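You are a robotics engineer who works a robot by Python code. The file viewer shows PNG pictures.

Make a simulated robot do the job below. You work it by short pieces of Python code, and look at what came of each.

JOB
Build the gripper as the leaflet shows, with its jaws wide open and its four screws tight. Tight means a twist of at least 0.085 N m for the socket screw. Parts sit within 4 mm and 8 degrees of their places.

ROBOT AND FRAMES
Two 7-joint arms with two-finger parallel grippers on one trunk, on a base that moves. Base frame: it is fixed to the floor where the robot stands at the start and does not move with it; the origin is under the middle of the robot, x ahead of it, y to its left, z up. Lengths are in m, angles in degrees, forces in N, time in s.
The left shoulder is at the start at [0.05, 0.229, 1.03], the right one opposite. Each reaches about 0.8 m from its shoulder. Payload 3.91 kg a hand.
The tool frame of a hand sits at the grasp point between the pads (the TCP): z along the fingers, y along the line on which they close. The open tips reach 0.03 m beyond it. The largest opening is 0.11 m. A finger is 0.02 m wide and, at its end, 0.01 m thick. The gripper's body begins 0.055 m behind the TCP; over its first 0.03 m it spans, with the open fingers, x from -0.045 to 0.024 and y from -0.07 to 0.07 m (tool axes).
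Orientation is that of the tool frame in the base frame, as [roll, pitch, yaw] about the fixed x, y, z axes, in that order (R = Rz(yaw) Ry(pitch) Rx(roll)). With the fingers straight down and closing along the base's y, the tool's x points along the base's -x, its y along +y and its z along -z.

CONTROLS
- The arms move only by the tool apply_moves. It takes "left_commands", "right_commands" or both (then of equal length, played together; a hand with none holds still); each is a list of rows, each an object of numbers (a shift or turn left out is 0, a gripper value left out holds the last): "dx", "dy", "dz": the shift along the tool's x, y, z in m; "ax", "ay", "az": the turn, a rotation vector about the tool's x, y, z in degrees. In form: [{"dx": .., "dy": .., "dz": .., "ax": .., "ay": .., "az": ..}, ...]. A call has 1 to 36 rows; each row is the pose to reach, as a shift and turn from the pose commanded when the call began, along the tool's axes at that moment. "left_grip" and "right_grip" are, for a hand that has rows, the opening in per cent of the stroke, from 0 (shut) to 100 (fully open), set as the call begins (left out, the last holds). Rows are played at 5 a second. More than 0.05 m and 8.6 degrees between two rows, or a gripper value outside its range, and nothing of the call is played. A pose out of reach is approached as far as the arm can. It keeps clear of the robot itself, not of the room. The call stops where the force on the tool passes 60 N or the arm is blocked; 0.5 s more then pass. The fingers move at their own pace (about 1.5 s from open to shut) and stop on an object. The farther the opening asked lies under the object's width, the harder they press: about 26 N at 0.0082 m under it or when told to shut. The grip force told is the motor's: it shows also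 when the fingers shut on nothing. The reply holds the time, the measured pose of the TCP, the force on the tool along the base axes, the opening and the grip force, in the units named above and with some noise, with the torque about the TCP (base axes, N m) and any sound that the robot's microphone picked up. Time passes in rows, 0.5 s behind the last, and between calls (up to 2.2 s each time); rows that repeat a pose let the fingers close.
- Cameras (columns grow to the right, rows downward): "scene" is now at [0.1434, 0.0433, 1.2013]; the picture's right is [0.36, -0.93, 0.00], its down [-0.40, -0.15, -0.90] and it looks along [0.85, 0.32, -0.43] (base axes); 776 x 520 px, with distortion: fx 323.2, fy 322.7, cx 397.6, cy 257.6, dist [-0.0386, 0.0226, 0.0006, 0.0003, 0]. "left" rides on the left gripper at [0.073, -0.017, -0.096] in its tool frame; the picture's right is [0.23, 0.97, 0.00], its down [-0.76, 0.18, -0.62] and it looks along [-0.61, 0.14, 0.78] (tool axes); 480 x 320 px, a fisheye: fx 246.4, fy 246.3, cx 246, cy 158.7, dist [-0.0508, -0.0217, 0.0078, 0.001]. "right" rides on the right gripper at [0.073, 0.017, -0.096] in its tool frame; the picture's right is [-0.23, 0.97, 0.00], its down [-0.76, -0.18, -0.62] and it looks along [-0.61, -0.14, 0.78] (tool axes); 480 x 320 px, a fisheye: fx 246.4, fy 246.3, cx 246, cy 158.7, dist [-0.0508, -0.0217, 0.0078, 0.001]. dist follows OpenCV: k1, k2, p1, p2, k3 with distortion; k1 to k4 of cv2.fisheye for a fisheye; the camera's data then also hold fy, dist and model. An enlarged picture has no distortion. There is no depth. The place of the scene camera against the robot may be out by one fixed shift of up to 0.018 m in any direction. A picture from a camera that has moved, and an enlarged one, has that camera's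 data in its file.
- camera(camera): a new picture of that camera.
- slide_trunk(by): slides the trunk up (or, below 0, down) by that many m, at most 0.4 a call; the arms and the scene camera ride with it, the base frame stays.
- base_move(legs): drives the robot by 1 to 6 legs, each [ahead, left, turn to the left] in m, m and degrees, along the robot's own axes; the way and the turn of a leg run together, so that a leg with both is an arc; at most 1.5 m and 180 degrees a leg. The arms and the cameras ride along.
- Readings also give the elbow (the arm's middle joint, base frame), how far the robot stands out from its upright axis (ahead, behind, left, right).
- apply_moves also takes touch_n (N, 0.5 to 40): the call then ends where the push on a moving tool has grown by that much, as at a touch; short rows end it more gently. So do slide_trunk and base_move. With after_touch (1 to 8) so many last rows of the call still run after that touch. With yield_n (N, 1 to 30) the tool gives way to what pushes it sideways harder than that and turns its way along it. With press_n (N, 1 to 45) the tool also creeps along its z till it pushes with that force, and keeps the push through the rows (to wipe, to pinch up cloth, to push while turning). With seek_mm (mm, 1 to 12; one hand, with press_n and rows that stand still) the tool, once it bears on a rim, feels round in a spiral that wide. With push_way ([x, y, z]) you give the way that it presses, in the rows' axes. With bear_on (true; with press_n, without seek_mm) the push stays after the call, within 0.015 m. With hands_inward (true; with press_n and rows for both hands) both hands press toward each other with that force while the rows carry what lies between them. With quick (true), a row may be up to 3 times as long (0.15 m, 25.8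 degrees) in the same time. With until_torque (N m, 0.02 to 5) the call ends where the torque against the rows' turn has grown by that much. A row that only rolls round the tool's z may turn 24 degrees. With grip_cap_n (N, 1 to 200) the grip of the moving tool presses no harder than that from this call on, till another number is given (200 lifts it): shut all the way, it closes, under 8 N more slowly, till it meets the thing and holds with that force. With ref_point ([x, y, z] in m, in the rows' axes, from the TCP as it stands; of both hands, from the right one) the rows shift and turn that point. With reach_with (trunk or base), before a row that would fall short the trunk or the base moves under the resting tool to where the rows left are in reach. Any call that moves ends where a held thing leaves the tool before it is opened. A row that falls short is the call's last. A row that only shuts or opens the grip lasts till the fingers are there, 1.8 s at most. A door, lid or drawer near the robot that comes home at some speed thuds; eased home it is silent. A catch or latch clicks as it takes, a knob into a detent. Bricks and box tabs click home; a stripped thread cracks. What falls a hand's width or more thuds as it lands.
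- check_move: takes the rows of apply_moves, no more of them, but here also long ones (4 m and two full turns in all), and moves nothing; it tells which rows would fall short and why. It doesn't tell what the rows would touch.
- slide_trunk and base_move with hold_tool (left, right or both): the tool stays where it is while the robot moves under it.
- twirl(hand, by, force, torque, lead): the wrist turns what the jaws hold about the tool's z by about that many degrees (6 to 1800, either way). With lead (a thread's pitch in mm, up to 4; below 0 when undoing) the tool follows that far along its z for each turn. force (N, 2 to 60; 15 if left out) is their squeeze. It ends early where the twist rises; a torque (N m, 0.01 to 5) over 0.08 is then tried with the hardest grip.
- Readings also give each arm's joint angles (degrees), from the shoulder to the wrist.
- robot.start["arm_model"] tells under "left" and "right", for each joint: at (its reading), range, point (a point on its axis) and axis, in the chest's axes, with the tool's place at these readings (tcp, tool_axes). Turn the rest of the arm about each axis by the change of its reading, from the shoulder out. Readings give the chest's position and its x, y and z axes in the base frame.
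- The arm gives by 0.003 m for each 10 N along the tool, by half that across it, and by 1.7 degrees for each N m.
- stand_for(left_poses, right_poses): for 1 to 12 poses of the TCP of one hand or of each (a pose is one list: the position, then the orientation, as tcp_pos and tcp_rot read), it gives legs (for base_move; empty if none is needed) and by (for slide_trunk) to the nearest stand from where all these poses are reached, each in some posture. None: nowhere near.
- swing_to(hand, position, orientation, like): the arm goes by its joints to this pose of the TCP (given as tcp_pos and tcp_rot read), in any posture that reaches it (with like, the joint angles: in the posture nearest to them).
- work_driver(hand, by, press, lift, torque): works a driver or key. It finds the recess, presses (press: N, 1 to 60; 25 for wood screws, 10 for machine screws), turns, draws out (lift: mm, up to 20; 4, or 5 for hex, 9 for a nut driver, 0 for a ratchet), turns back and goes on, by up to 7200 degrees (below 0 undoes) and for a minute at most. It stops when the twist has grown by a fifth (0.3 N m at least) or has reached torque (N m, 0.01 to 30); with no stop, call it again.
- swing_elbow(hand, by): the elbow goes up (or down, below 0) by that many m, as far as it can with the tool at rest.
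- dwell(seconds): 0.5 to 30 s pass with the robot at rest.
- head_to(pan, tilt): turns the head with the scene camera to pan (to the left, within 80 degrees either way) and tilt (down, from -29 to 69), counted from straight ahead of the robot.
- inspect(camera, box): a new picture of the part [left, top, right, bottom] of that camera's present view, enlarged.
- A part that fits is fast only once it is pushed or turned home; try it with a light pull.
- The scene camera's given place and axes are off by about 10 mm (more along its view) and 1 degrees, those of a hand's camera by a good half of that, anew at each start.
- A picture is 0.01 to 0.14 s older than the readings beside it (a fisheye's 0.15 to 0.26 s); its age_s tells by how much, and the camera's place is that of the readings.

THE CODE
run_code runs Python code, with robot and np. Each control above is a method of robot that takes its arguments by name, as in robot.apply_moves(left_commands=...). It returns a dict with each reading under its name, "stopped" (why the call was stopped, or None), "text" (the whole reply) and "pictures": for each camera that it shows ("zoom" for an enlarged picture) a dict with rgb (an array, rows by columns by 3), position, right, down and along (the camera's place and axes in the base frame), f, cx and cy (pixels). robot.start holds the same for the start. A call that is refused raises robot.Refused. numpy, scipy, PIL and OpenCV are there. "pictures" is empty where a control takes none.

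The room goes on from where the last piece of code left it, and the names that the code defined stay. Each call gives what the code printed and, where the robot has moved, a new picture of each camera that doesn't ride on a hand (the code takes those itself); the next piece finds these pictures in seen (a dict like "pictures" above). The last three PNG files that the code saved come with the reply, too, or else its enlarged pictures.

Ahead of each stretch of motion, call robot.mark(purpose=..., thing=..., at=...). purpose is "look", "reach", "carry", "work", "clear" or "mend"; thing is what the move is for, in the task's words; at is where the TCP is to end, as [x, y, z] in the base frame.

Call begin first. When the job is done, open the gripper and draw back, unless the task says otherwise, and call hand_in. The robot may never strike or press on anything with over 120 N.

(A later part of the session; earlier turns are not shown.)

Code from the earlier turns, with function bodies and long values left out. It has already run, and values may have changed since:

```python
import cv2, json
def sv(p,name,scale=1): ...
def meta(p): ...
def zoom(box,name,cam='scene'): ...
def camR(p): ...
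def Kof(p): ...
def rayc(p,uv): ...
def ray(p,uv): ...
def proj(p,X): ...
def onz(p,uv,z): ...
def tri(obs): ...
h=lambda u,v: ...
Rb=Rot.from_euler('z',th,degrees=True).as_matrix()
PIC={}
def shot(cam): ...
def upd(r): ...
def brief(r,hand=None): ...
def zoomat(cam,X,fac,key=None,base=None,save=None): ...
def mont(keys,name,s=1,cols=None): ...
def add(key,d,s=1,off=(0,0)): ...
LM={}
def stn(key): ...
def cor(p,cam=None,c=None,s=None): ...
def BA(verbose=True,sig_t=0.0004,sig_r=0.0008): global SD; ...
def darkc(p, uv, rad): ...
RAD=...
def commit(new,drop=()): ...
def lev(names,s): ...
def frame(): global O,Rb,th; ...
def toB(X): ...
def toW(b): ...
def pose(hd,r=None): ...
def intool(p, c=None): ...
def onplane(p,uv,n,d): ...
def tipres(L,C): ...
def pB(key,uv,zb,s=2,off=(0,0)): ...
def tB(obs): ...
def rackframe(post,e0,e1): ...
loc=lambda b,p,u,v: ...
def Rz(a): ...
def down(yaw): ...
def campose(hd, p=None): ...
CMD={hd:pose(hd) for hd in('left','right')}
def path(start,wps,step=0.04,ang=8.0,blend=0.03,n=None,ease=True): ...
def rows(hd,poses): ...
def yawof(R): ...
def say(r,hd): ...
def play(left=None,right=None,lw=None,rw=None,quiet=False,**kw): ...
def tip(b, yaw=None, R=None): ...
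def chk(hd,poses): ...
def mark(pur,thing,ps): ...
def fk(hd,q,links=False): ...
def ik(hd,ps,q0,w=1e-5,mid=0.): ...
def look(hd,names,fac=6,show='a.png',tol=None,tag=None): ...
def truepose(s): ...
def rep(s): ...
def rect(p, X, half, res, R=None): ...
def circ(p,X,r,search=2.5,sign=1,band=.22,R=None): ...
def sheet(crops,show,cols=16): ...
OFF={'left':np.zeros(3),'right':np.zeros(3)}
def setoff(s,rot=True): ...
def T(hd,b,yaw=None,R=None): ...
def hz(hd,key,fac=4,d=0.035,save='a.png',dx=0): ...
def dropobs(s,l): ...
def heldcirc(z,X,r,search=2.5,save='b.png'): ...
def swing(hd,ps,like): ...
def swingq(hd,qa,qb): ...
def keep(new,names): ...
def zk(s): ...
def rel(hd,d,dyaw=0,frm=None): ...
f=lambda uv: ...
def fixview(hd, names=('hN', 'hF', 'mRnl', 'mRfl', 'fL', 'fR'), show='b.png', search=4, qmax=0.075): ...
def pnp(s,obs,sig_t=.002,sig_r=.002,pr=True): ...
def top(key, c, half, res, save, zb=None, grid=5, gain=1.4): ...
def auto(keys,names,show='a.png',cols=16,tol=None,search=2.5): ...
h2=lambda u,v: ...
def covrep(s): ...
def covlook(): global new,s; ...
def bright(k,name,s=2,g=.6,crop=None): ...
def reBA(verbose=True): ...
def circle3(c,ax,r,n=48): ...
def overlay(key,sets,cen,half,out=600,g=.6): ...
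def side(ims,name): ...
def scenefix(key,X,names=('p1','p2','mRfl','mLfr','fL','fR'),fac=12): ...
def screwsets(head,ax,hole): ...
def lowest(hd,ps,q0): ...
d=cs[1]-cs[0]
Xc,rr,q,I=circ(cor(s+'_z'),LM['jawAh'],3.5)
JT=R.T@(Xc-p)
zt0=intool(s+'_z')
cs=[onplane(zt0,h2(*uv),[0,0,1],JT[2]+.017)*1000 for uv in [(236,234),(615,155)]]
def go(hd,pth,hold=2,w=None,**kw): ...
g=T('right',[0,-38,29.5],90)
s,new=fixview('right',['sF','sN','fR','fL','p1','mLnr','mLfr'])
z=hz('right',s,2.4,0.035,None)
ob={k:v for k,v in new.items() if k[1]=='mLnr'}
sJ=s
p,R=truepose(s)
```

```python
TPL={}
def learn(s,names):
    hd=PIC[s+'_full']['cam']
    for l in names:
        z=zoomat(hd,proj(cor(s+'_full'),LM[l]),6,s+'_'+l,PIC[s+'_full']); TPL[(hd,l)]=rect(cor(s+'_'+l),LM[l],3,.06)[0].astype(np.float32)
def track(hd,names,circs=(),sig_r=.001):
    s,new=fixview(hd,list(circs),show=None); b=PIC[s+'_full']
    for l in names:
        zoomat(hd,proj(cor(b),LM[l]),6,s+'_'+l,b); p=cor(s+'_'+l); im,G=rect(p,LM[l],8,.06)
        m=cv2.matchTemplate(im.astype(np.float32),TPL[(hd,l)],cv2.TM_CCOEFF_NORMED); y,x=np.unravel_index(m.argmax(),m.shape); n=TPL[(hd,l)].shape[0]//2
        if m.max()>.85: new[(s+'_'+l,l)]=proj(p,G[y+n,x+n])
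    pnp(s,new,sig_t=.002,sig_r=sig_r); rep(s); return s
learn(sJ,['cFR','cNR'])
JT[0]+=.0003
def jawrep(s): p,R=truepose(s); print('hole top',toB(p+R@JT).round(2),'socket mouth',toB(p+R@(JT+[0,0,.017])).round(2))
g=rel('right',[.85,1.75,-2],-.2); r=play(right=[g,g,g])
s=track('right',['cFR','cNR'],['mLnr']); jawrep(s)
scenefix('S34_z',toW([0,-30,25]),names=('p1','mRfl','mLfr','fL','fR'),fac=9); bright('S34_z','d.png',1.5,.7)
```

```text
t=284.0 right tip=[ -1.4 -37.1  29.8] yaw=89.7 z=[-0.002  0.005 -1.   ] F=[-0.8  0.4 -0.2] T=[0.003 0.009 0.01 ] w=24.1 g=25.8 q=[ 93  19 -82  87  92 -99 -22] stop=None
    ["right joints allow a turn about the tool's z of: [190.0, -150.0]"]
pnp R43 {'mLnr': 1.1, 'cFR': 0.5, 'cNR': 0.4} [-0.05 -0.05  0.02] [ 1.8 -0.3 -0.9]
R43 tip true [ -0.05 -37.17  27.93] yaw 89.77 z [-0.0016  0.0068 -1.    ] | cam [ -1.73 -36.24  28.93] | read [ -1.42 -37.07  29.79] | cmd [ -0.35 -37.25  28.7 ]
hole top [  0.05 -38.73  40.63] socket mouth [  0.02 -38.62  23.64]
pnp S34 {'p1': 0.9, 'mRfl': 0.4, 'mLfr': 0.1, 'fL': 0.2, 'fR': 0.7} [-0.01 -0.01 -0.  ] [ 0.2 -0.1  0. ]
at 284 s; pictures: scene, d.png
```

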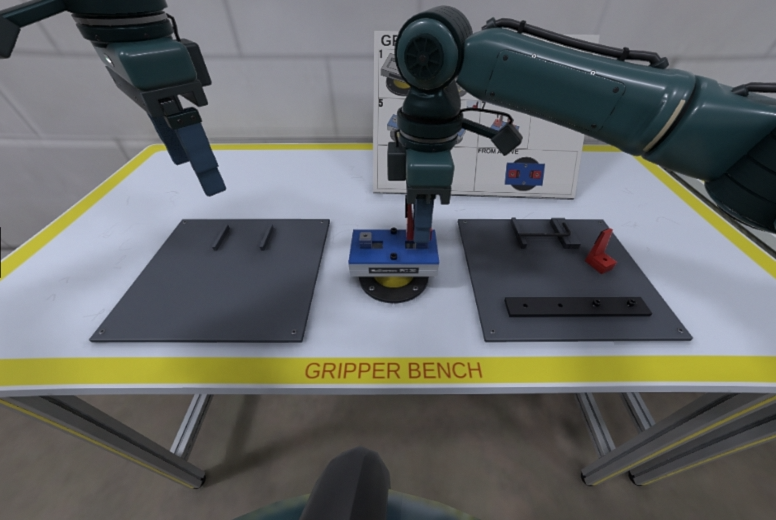

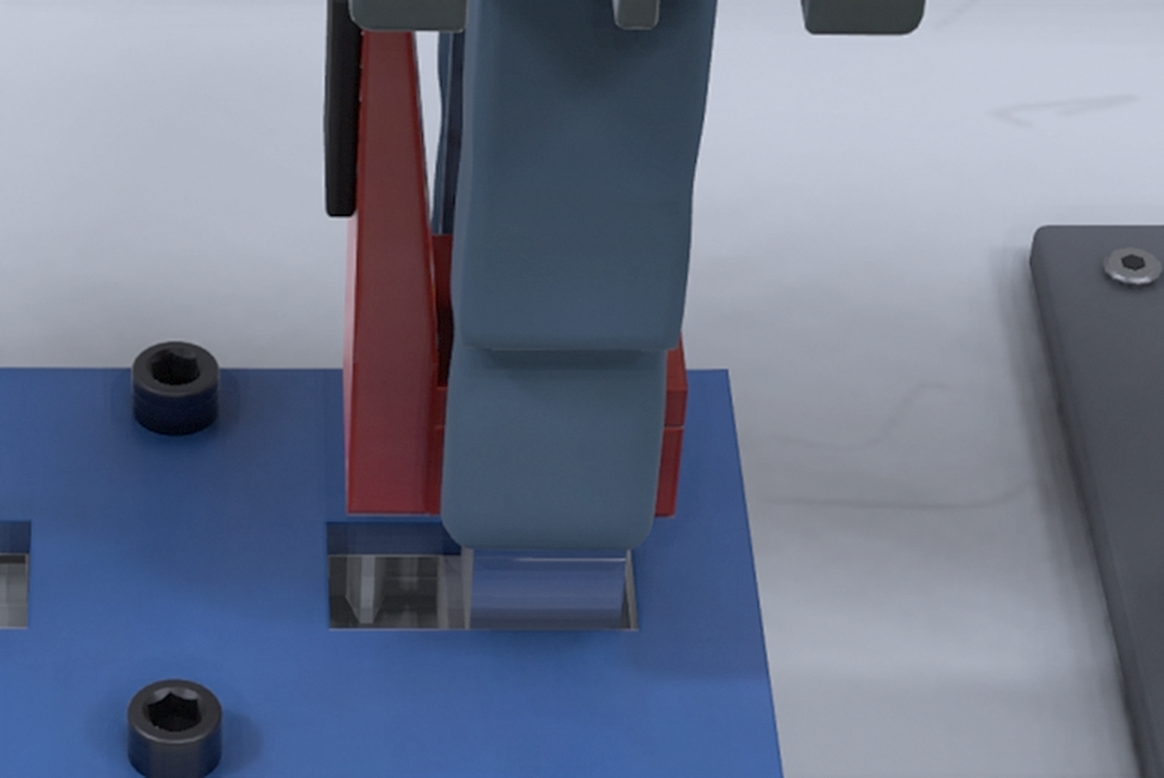

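```python
r=play(right=[rel('right',[-.05,-.6,d],.2) for d in(-.6,-1.8,-3,-4.2,-6,-9,-12,-13.4,-14.4,-15.2)],touch_n=4)
s=track('right',['cFR','cNR'],['mLnr']); jawrep(s)
scenefix('S35_z',toW([0,-30,25]),names=('p1','mRfl','mLfr','fL','fR'),fac=9); bright('S35_z','d.png',1.2,.7)
z=hz('right',s,4.5,0.022,None); bright(z,'c.png',1.5,.7)
```

```text
t=285.8 right tip=[ -0.3 -38.3  25.1] yaw=89.7 z=[-0.002  0.004 -1.   ] F=[ 0.2 -0.1  1.2] T=[-0.057 -0.013  0.02 ] w=24.1 g=25.9 q=[ 92  19 -82  87  92 -99 -22] stop=stopped in row 7 (right hand): the force on the tool changed by as much as was asked; the commanded pose now lies on the row's line, as far along as the tool got
    ["right joints allow a turn about the tool's z of: [190.0, -150.0]", "stopped in row 7 (right hand): the force on the tool changed by as much as was asked; the commanded pose now lies on the row's line, as far along as the tool got"]
pnp R44 {'mLnr': 1.0, 'cFR': 0.2, 'cNR': 0.2} [-0.03 -0.01  0.07] [0.7 0.  0. ]
R44 tip true [ -0.43 -37.38  24.58] yaw 89.70 z [-0.001   0.0042 -1.    ] | cam [ -1.05 -37.12  24.61] | read [ -0.35 -38.32  25.09] | cmd [ -0.35 -38.32  25.09]
hole top [ -0.34 -38.91  37.28] socket mouth [ -0.35 -38.84  20.28]
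pnp S35 {'p1': 1.1, 'mRfl': 0.4, 'mLfr': 0.1, 'fL': 0.3, 'fR': 0.7} [-0.01 -0.01 -0.  ] [ 0.2 -0.1 -0.1]
at 286 s; pictures: scene, d.png, c.png
```

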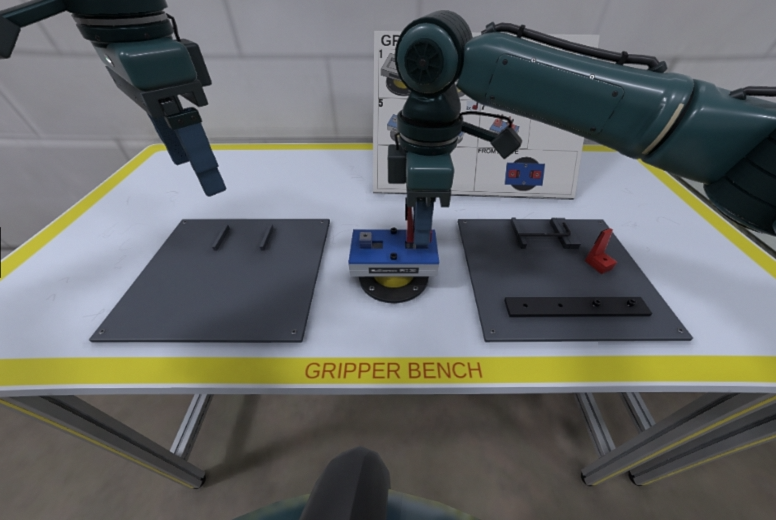

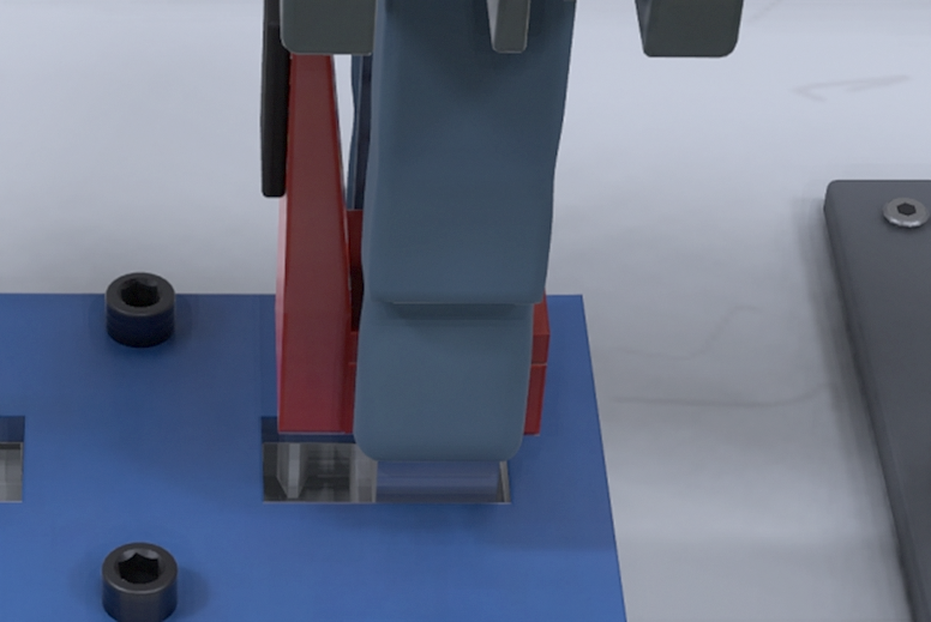

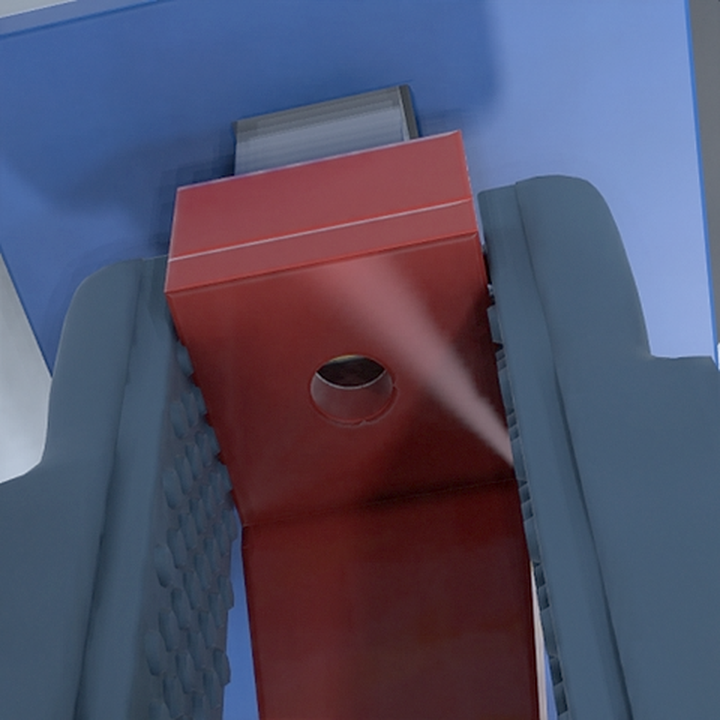

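```python
r=play(right=[rel('right',[.3,-.7,d],.3) for d in(.9,.2,-1,-2.2,-4,-7,-9.4,-10.4,-11.2,-11.8)],touch_n=4)
s=track('right',['cFR','cNR'],['mLnr']); jawrep(s)
scenefix('S36_z',toW([0,-30,25]),names=('p1','mRfl','mLfr','fL','fR'),fac=9); bright('S36_z','d.png',1.2,.7)
z=hz('right',s,4.5,0.022,None); bright(z,'c.png',1.5,.7)
```

```text
t=287.4 right tip=[  0.6 -38.9  24.9] yaw=90.2 z=[-0.002  0.005 -1.   ] F=[-0.5 -1.2  0.7] T=[-0.003 -0.009 -0.02 ] w=24.1 g=25.3 q=[ 92  19 -82  87  92 -99 -23] stop=stopped in row 5 (right hand): the force on the tool changed by as much as was asked; the commanded pose now lies on the row's line, as far along as the tool got
    ["right joints allow a turn about the tool's z of: [190.0, -150.0]", "stopped in row 5 (right hand): the force on the tool changed by as much as was asked; the commanded pose now lies on the row's line, as far along as the tool got"]
pnp R45 {'mLnr': 0.1, 'cFR': 0.2, 'cNR': 0.2} [ 0.   -0.    0.01] [1.2 0.8 0.1]
R45 tip true [  0.46 -38.48  24.54] yaw 90.26 z [-0.0006  0.0045 -1.    ] | cam [ -0.93 -38.82  24.4 ] | read [  0.6  -38.9   24.89] | cmd [  0.6  -38.9   24.89]
hole top [  0.56 -40.02  37.24] socket mouth [  0.55 -39.94  20.24]
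pnp S36 {'p1': 1.1, 'mRfl': 0.5, 'mLfr': 0.1, 'fL': 0.3, 'fR': 0.7} [-0.01 -0.01 -0.  ] [ 0.2 -0.1 -0. ]
at 287 s; pictures: scene, d.png, c.png
```

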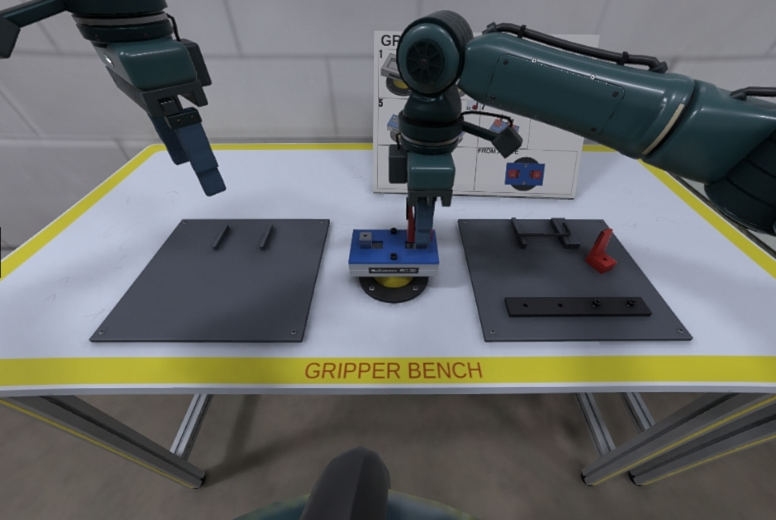

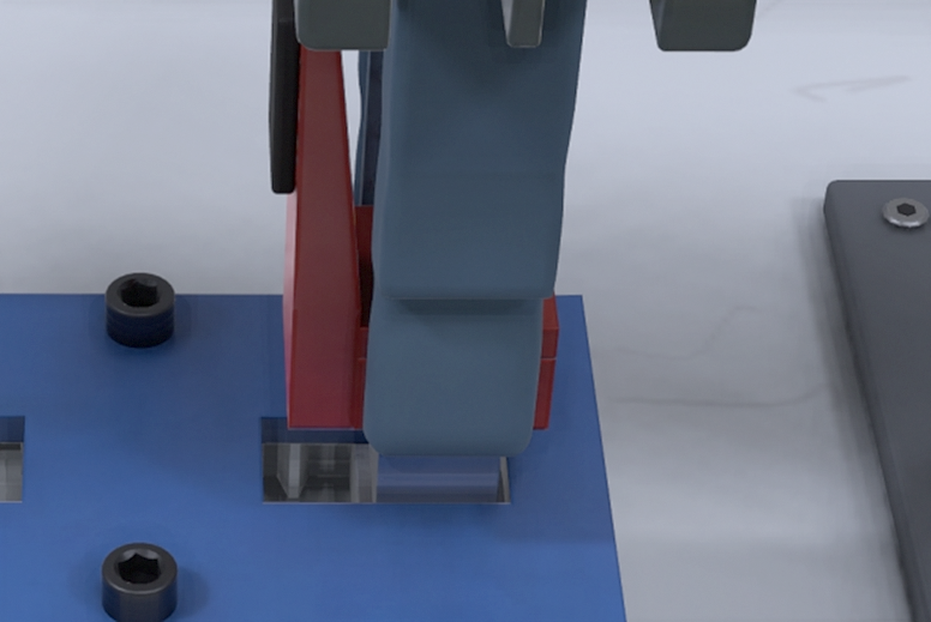

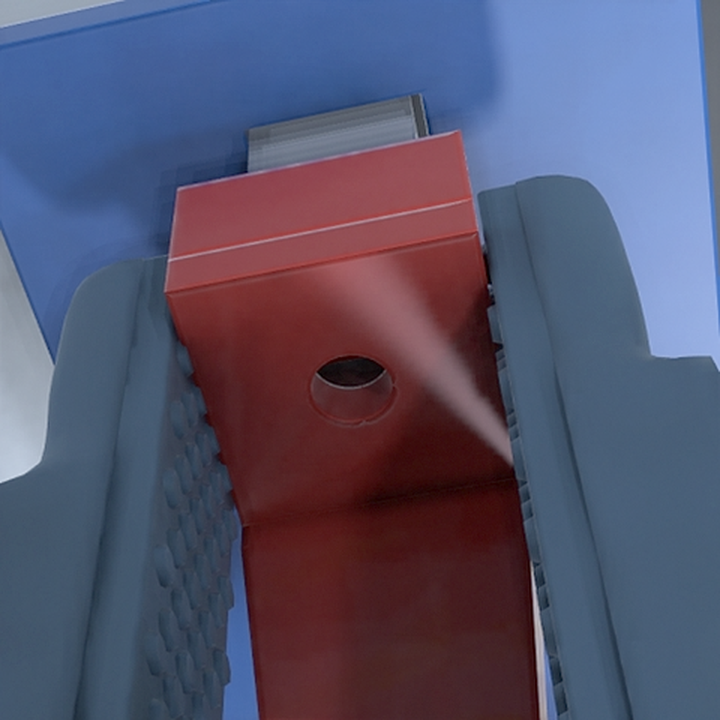

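```python
print('post back',pB(s+'_z',(249,129),5,1.5),pB(s+'_z',(415,95),5,1.5))
g=rel('right',[-.35,.45,0]); r=play(right=[g,g,g],press_n=8,seek_mm=1.5)
s=track('right',['cFR','cNR'],['mLnr']); jawrep(s)
scenefix('S37_z',toW([0,-30,25]),names=('p1','mRfl','mLfr','fL','fR'),fac=9); bright('S37_z','d.png',1.2,.7)
z=hz('right',s,4.5,0.022,None); bright(z,'c.png',1.5,.7)
```

```text
post back [  7.7532 -48.9755   5.    ] [ -8.3831 -48.8943   5.    ]
t=289.9 right tip=[ -0.6 -38.1  15.5] yaw=90.3 z=[-0.002 -0.    -1.   ] F=[ 0.5 -0.2 -0.6] T=[0.006 0.019 0.04 ] w=24.1 g=25.8 q=[ 91  19 -82  87  91 -98 -22] stop=stopped in row 3 (right hand): it sank and bears again, or is held from two sides; the commanded pose is now the measured one
    ["right joints allow a turn about the tool's z of: [190.0, -150.0]", 'the right tool went since the first touch: [-0.0008, 0.001, -0.0104]', 'stopped in row 3 (right hand): it sank and bears again, or is held from two sides; the commanded pose is now the measured one']
pnp R46 {'mLnr': 1.3, 'cFR': 0.3, 'cNR': 0.5} [-0.03  0.    0.07] [-0.5 -0.7 -0.1]
R46 tip true [  0.05 -37.31  14.21] yaw 90.22 z [ 0.0001  0.0001 -1.    ] | cam [  0.88 -36.81  14.34] | read [ -0.57 -38.14  15.49] | cmd [ -0.57 -38.14  15.49]
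hole top [  0.14 -38.78  26.92] socket mouth [  0.14 -38.78   9.92]
pnp S37 {'p1': 1.0, 'mRfl': 0.4, 'mLfr': 0.1, 'fL': 0.3, 'fR': 0.6} [-0.01 -0.01 -0.  ] [ 0.2 -0.1 -0.1]
at 290 s; pictures: scene, d.png, c.png
```

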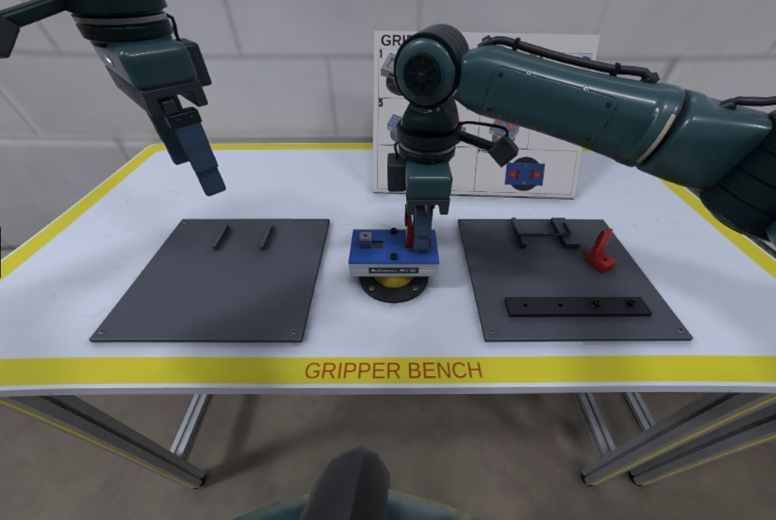

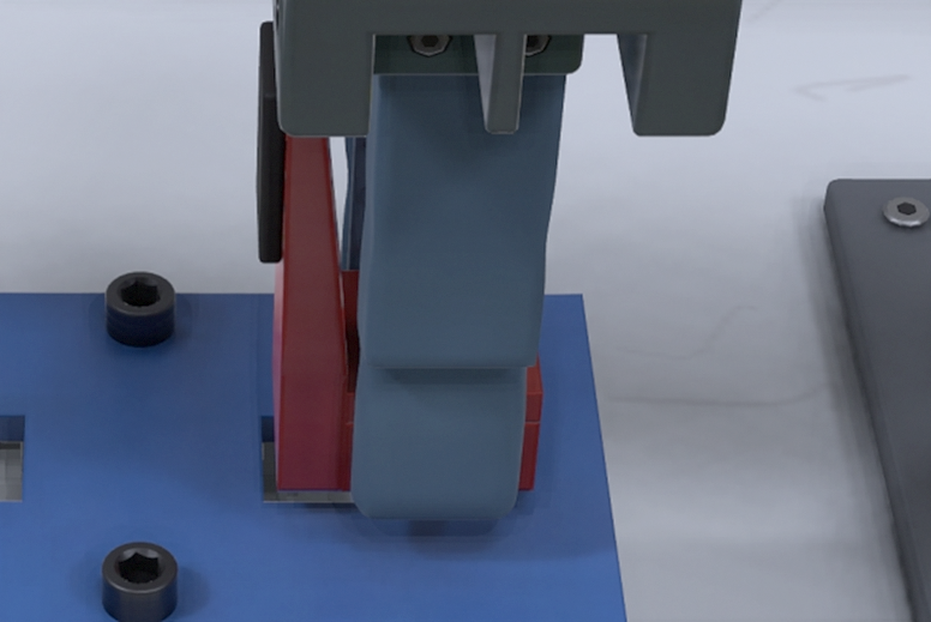

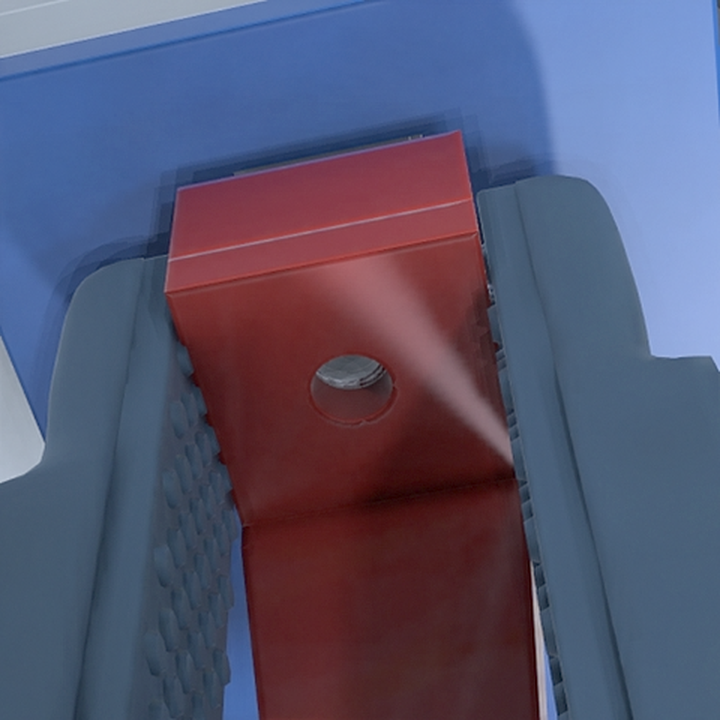

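```python
mark('work','first jaw (open it fully)',rel('right',[0,-1.5,0]))
r=play(right=[rel('right',[0,d,.1]) for d in(-.7,-1.3,-1.8,-2.2)],touch_n=3)
s=track('right',['cFR','cNR'],['mLnr']); jawrep(s)
mark('clear','first jaw',rel('right',[0,0,70]))
r=play(right=[CMD['right']],rw=42,quiet=True)
OFF['right']=Rb@np.array([1.3,1.0,-1.0])/1000
jb_=toB(LM['jawBh']); yJB=25.3
mark('reach','second jaw',tip([jb_[0],jb_[1],-50],yJB))
g=T('right',[jb_[0],jb_[1],-28],yJB)
r=go('right',path(CMD['right'],[rel('right',[0,-3,22]),rel('right',[0,-45,40]),T('right',[jb_[0]-5,jb_[1]+10,35],yJB+5),T('right',[jb_[0],jb_[1],10],yJB),g],blend=.02))
s,new=fixview('right',['mRfl','mRnl','mRfr','mRnr']); pnp(s,new,sig_t=.0015,sig_r=.0015); rep(s)
z=hz('right',s,3.5,0.025,None); bright(z,'c.png',1.5,.7)
Xc,rr,q,I=circ(cor(s+'_z'),LM['jawBh'],3.5); print(toB(Xc),rr,q)
scenefix('S38_z',toW([0,0,25]),names=('p1','mRfl','mLfr','fL','fR'),fac=6); bright('S38_z','d.png',1.2,.7)
for l,X in (('p1',LM['p1']),('jaw',toW([0,-40,26.8]))): X2,rr,q,I=circ(cor('S38_z'),X,3 if l=='p1' else 3.5); print(l,toB(X2),rr,q)
```

```text
t=291.1 right tip=[ -0.3 -40.2  14.9] yaw=90.3 z=[-0.002 -0.    -1.   ] F=[ 1.5  1.2 -0.3] T=[ 0.035  0.01  -0.01 ] w=24.1 g=26.0 q=[ 91  20 -82  87  91 -98 -22] stop=None
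    ["right joints allow a turn about the tool's z of: [190.0, -150.0]"]
pnp R47 {'mLnr': 0.8, 'cFR': 0.2, 'cNR': 0.3} [-0.03 -0.02  0.03] [0.3 0.8 0.3]
R47 tip true [  0.44 -38.45  14.12] yaw 90.23 z [ 0.0003  0.0006 -1.    ] | cam [ -0.09 -39.05  13.88] | read [ -0.31 -40.23  14.89] | cmd [ -0.57 -40.34  15.59]
hole top [  0.53 -39.93  26.83] socket mouth [  0.54 -39.92   9.83]
t=294.9 right tip=[  10.5 -334.5  -26.6] yaw=25.5 z=[ 0.002  0.001 -1.   ] F=[ 0.4 -0.1 -0.8] T=[ 0.003 -0.054 -0.02 ] w=42.1 g=0.0 q=[ 88  59 -84  92  89 -94   7] stop=None
    ["right joints allow a turn about the tool's z of: [160.0, -180.0]"]
pnp R48 {} [0. 0. 0.] [0. 0. 0.]
R48 tip true [  10.15 -332.95  -26.91] yaw 25.48 z [ 0.0039  0.0007 -1.    ] | cam [  10.15 -332.95  -26.91] | read [  10.52 -334.5   -26.61] | cmd [  11.03 -334.94  -27.  ]
[  12.8675 -332.4744  -36.7715] 3.4293869503917325 0.053592236092225964
pnp S38 {'p1': 0.8, 'mRfl': 0.3, 'mLfr': 0.1, 'fL': 0.3, 'fR': 0.6} [-0.01 -0.   -0.  ] [ 0.3 -0.1 -0. ]
p1 [ 0.5813 39.7328 21.8   ] 2.961533008104547 0.0549779806359971
jaw [  0.8595 -40.6361  26.8   ] 3.2703862789005242 0.05829693332703855
at 295 s; pictures: scene, b.png, c.png, d.png
```

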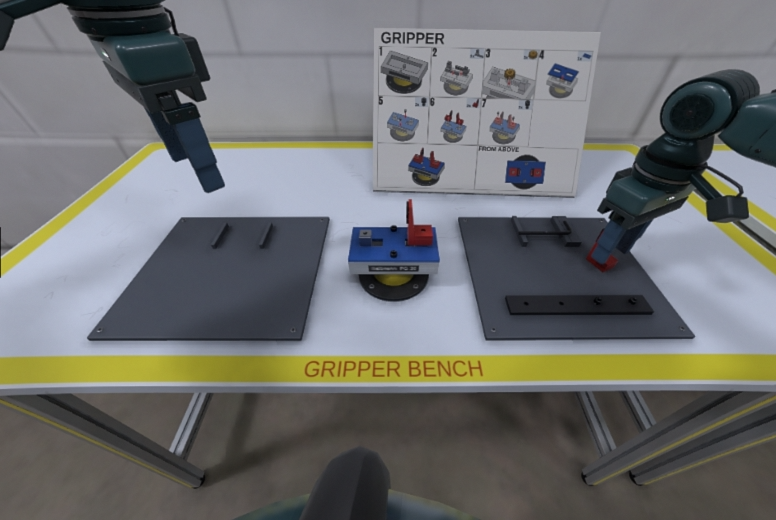

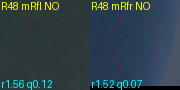

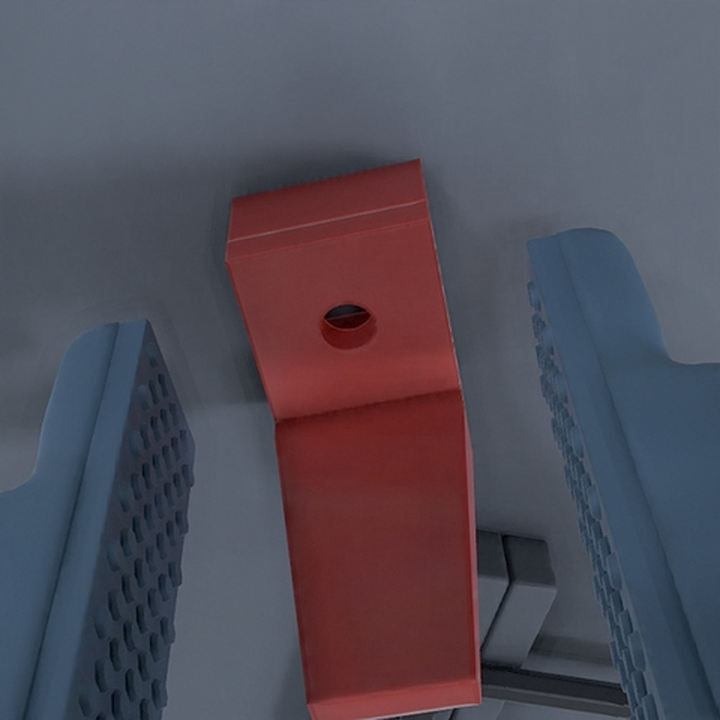

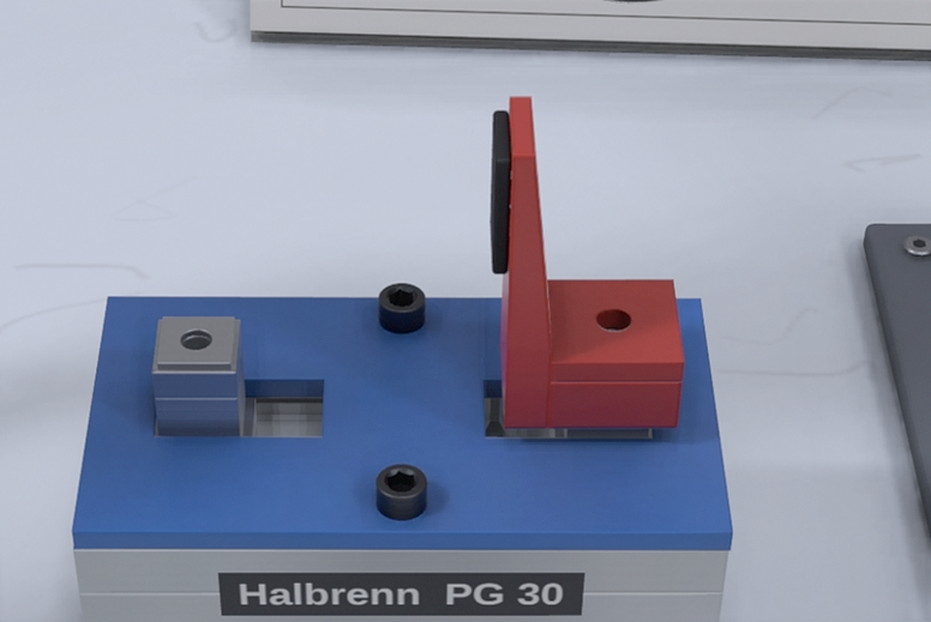

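```python
def jawfit(key,c0,c1,sc):
    zt0=intool(key); f=lambda uv,z:onplane(zt0,(np.array(uv)+.5)/sc-.5,[0,0,1],z)
    z=.03
    for i in range(4):
        w=np.linalg.norm(f(c1,z)-f(c0,z)); z=zt0['position'][2]+(z-zt0['position'][2])*.02497/w
    a,b=f(c0,z),f(c1,z); u=(b-a)/np.linalg.norm(b-a); ang=np.degrees(np.arctan2(u[0],u[1])); hole=(a+b)/2+.0125*np.array([-u[1],u[0],0])
    Xc,rr,q,I=circ(zt0,hole,3.5,R=np.eye(3)); print('hole in tool',hole*1000,Xc*1000,round(rr,2),'ang',ang); return hole,ang
hT,ang=jawfit(s+'_z',(225,262),(429,222),1.5)
d=Rb.T@CMD['right'][1]@(hT-np.array([0.0005,0,.0173]))*1000; print(d)
if 18<-d[2]<26 and abs(ang)<2:
    g=rel('right',d); r=play(right=[rel('right',[d[0],d[1],-8]),rel('right',[d[0],d[1],-17]),g,g],quiet=True)
    r=play(right=[g],rw=0)
    z=hz('right','G7',4.5,0.02,None); bright(z,'c.png',2,.7)
```

```text
hole in tool [-2.6348 -0.8855 39.387 ] [-2.3197 -0.6788 39.387 ] 3.41 ang -0.7632991321173707
[  3.2125   0.5391 -22.087 ]
t=296.7 right tip=[  13.7 -334.8  -50.2] yaw=25.5 z=[ 0.002  0.001 -1.   ] F=[-0.4 -0.8 -0.1] T=[-0.044 -0.006  0.01 ] w=24.5 g=26.4 q=[ 85  58 -85  91  87 -91   6] stop=None
    ["right joints allow a turn about the tool's z of: [160.0, -170.0]"]
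at 297 s; pictures: scene, c.png
```

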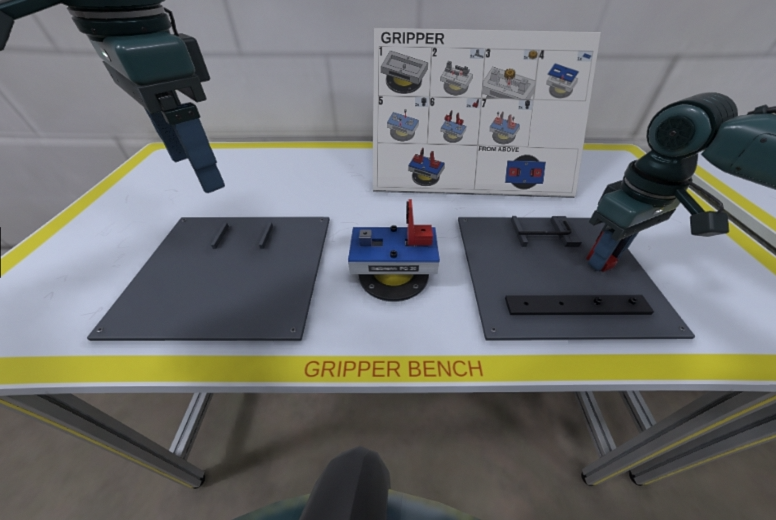

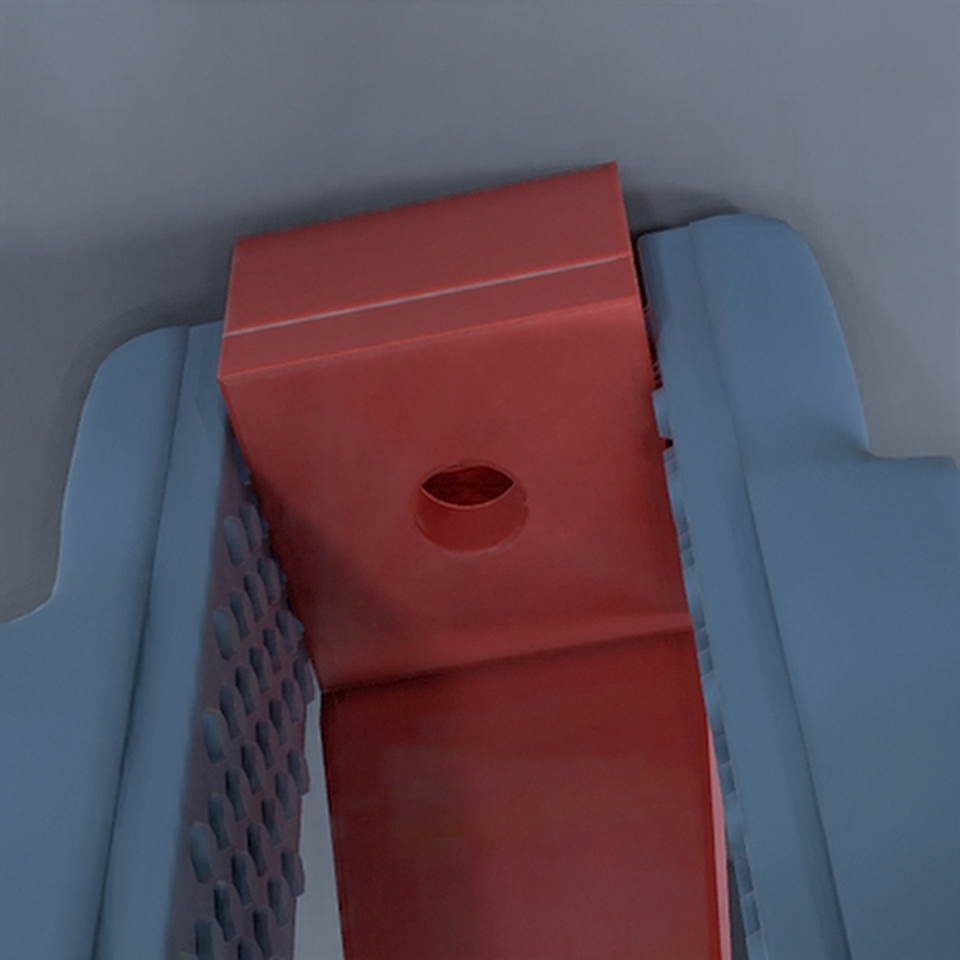

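```python
JT,ang=jawfit('G7_z',(218,380),(638,297),2)
OFF['right']=Rb@np.array([.6,.6,-1.0])/1000
mark('carry','second jaw',tip([0,39,14],-90))
g=T('right',[0.2,39,28.5],-90)
r=go('right',path(CMD['right'],[rel('right',[0,0,70]),T('right',[-65,-130,50],-25),T('right',[-65,25,50],-75),T('right',[0.2,39,48],-90),g],blend=.025))
if r:
    s,new=fixview('right',['sF','sN','mRnl','mRfl'])
    z=hz('right',s,2.4,0.035,None); bright(z,'c.png',2,.7)
    scenefix('S39_z',toW([0,30,25]),names=('mRfl','mLfr','fL','fR'),fac=9); bright('S39_z','d.png',1.5,.7)
```

```text
hole in tool [ 1.1096 -0.0921 16.4854] [ 1.173  -0.0518 16.4854] 3.34 ang -0.15605414141779048
t=301.0 right tip=[ 0.3 39.9 28.7] yaw=-90.2 z=[ 0.002 -0.    -1.   ] F=[ 0.6 -0.5  0.4] T=[-0.     0.032  0.   ] w=24.4 g=25.6 q=[ 98   6 -88  75  97 -95 160] stop=None
    ["right joints allow a turn about the tool's z of: [10.0, -330.0]"]
pnp S39 {'mRfl': 0.3, 'mLfr': 0.3, 'fL': 0.1, 'fR': 0.4} [-0.  0. -0.] [ 0.3 -0.1  0.1]
at 301 s; pictures: scene, b.png, c.png, d.png
```

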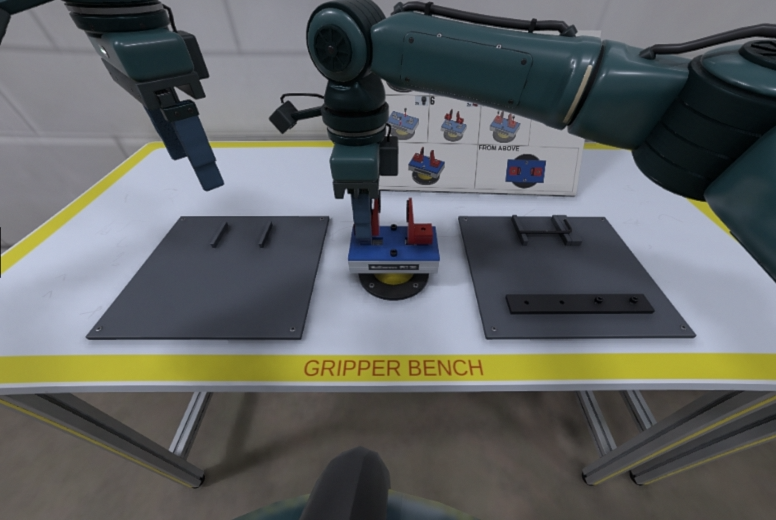

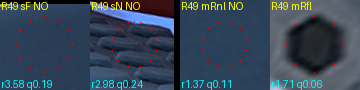

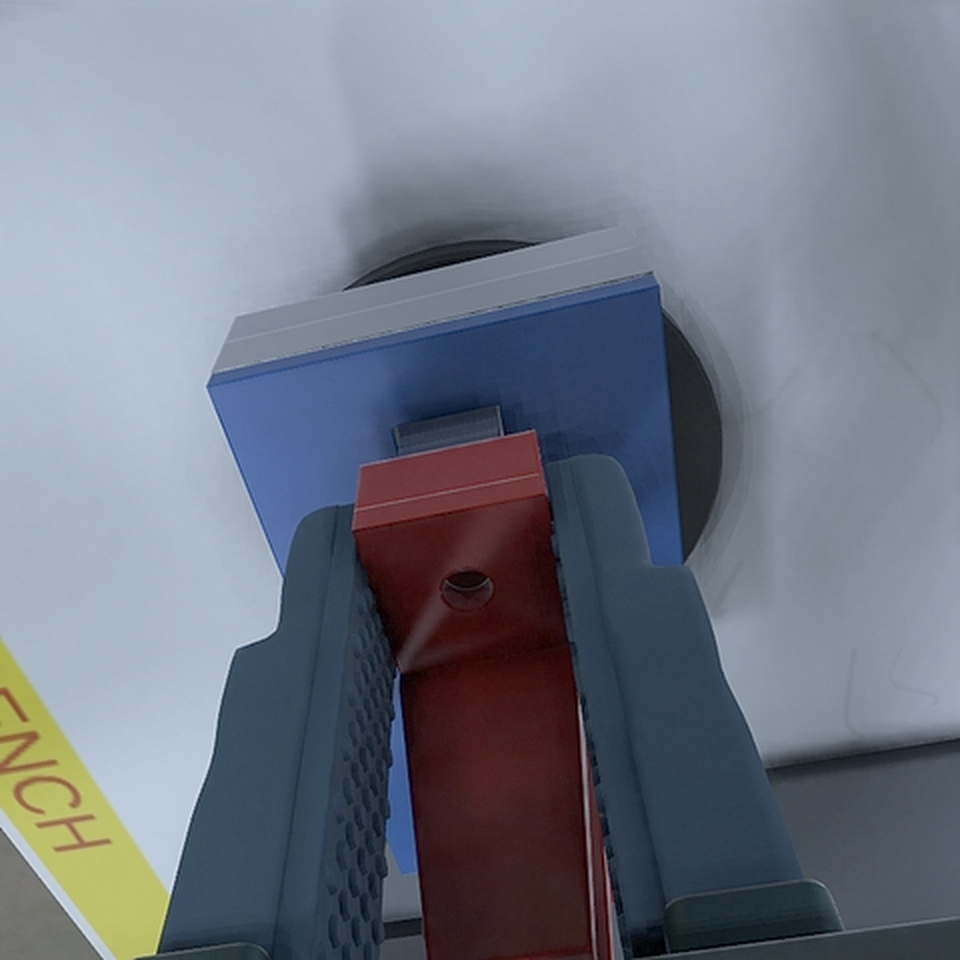

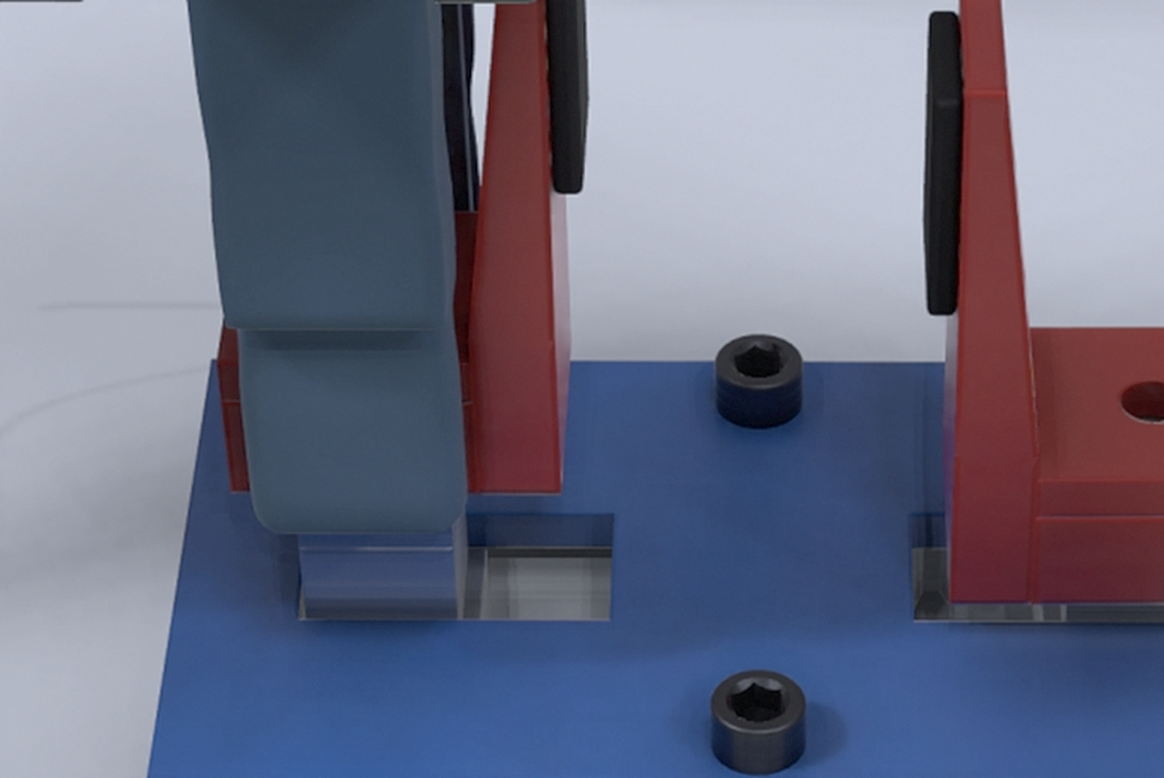

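```python
ob={k:v for k,v in new.items() if k[1]=='mRfl'}
for l,uv in dict(cNL=(206,387),cFL=(660,286),uNL=(234,317),uFL=(625,225)).items(): ob[(s+'_z',l)]=h2(*uv)
pnp(s,ob,sig_t=.0015,sig_r=.001); rep(s); sJ=s; learn(sJ,['cNL','cFL']); jawrep(s)
print('near back bottom',tB([(s+'_z',(360,467),2),('S39_z',(231,491),1.5)]),'top',tB([(s+'_z',(353,529),2),('S39_z',(219,358),1.5)]))
print('post seam',pB('S39_z',(299,547),14,1.5),pB('S39_z',(454,547),14,1.5),'post back',pB(s+'_z',(397,428),5),pB(s+'_z',(499,406),5))
```

```text
pnp R49 {'mRfl': 0.7, 'cNL': 0.9, 'cFL': 1.3, 'uNL': 1.0, 'uFL': 1.0} [ 0.02 -0.    0.06] [ 1.2 -0.2 -0.9]
R49 tip true [ 1.11 39.19 27.58] yaw -90.04 z [ 0.0017 -0.0019 -1.    ] | cam [-0.07 39.71 28.52] | read [ 0.3  39.87 28.69] | cmd [-0.4 38.4 29.5]
hole top [ 0.99 40.33 41.09] socket mouth [ 1.02 40.3  24.09]
near back bottom (array([-11.4,  53.2,  25. ]), [0.1, 0.1]) top (array([-11.1,  53.2,  41.7]), [0.2, 0.2])
post seam [-7.4539 47.5639 14.    ] [-7.4358 31.5177 14.    ] post back [-7.8294 48.2297  5.    ] [ 8.7337 48.2375  5.    ]
at 301 s; pictures: 788_zoom.png, 789_zoom.png
```

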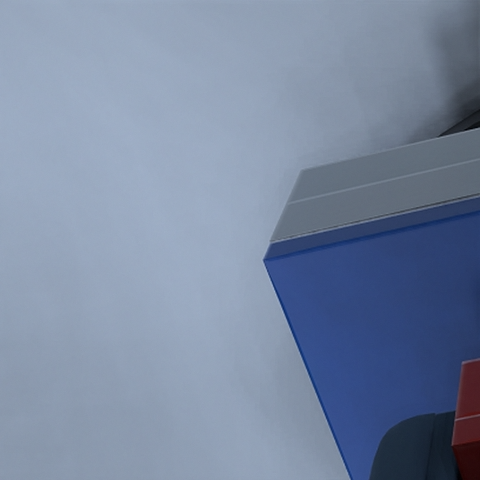

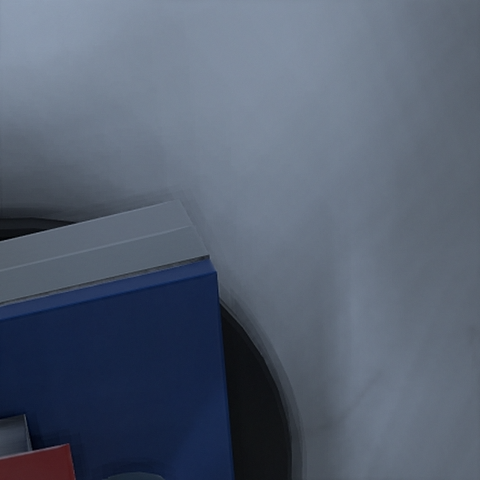

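```python
JT[0]+=.0002
r=play(right=[rel('right',[-.6,-.9,d]) for d in(-.8,-2,-3.2,-4.4,-6,-9,-12,-13.6,-14.6,-15.4)],touch_n=4)
s=track('right',['cNL','cFL'],['mRfl']); jawrep(s)
p,R=truepose(s); hb=toB(p+R@JT)
if 35<hb[2]<38.5 and np.hypot(hb[0]-.45,hb[1]-39.6)<1.3:
    g=CMD['right']; r=play(right=[g,g,g],press_n=8,seek_mm=1.5)
    s=track('right',['cNL','cFL'],['mRfl']); jawrep(s)
scenefix('S40_z',toW([0,30,25]),names=('mRfl','mLfr','fL','fR'),fac=9); bright('S40_z','d.png',1.2,.7)
z=hz('right',s,4.5,0.022,None); bright(z,'c.png',1.5,.7)
```

```text
t=303.3 right tip=[-1.2 37.9 13.4] yaw=-90.2 z=[ 0.002 -0.    -1.   ] F=[ 1.2 -1.2  0.4] T=[-0.016  0.016 -0.01 ] w=24.4 g=26.3 q=[ 97   6 -89  77  96 -93 160] stop=None
    ["right joints allow a turn about the tool's z of: [10.0, -330.0]"]
pnp R50 {'mRfl': 0.3, 'cNL': 0.6, 'cFL': 0.7} [ 0.01  0.   -0.03] [ 0.8 -1.6  0.2]
R50 tip true [ 0.1  37.46 13.53] yaw -90.03 z [ 0.0006 -0.0022 -1.    ] | cam [-0.13 39.14 13.35] | read [-1.18 37.94 13.39] | cmd [-1.  37.5 14.1]
hole top [ 0.01 38.79 27.04] socket mouth [ 0.02 38.76 10.04]
pnp S40 {'mRfl': 0.3, 'mLfr': 0.2, 'fL': 0.1, 'fR': 0.4} [-0.  0. -0.] [ 0.4 -0.1  0. ]
at 303 s; pictures: scene, d.png, c.png
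```

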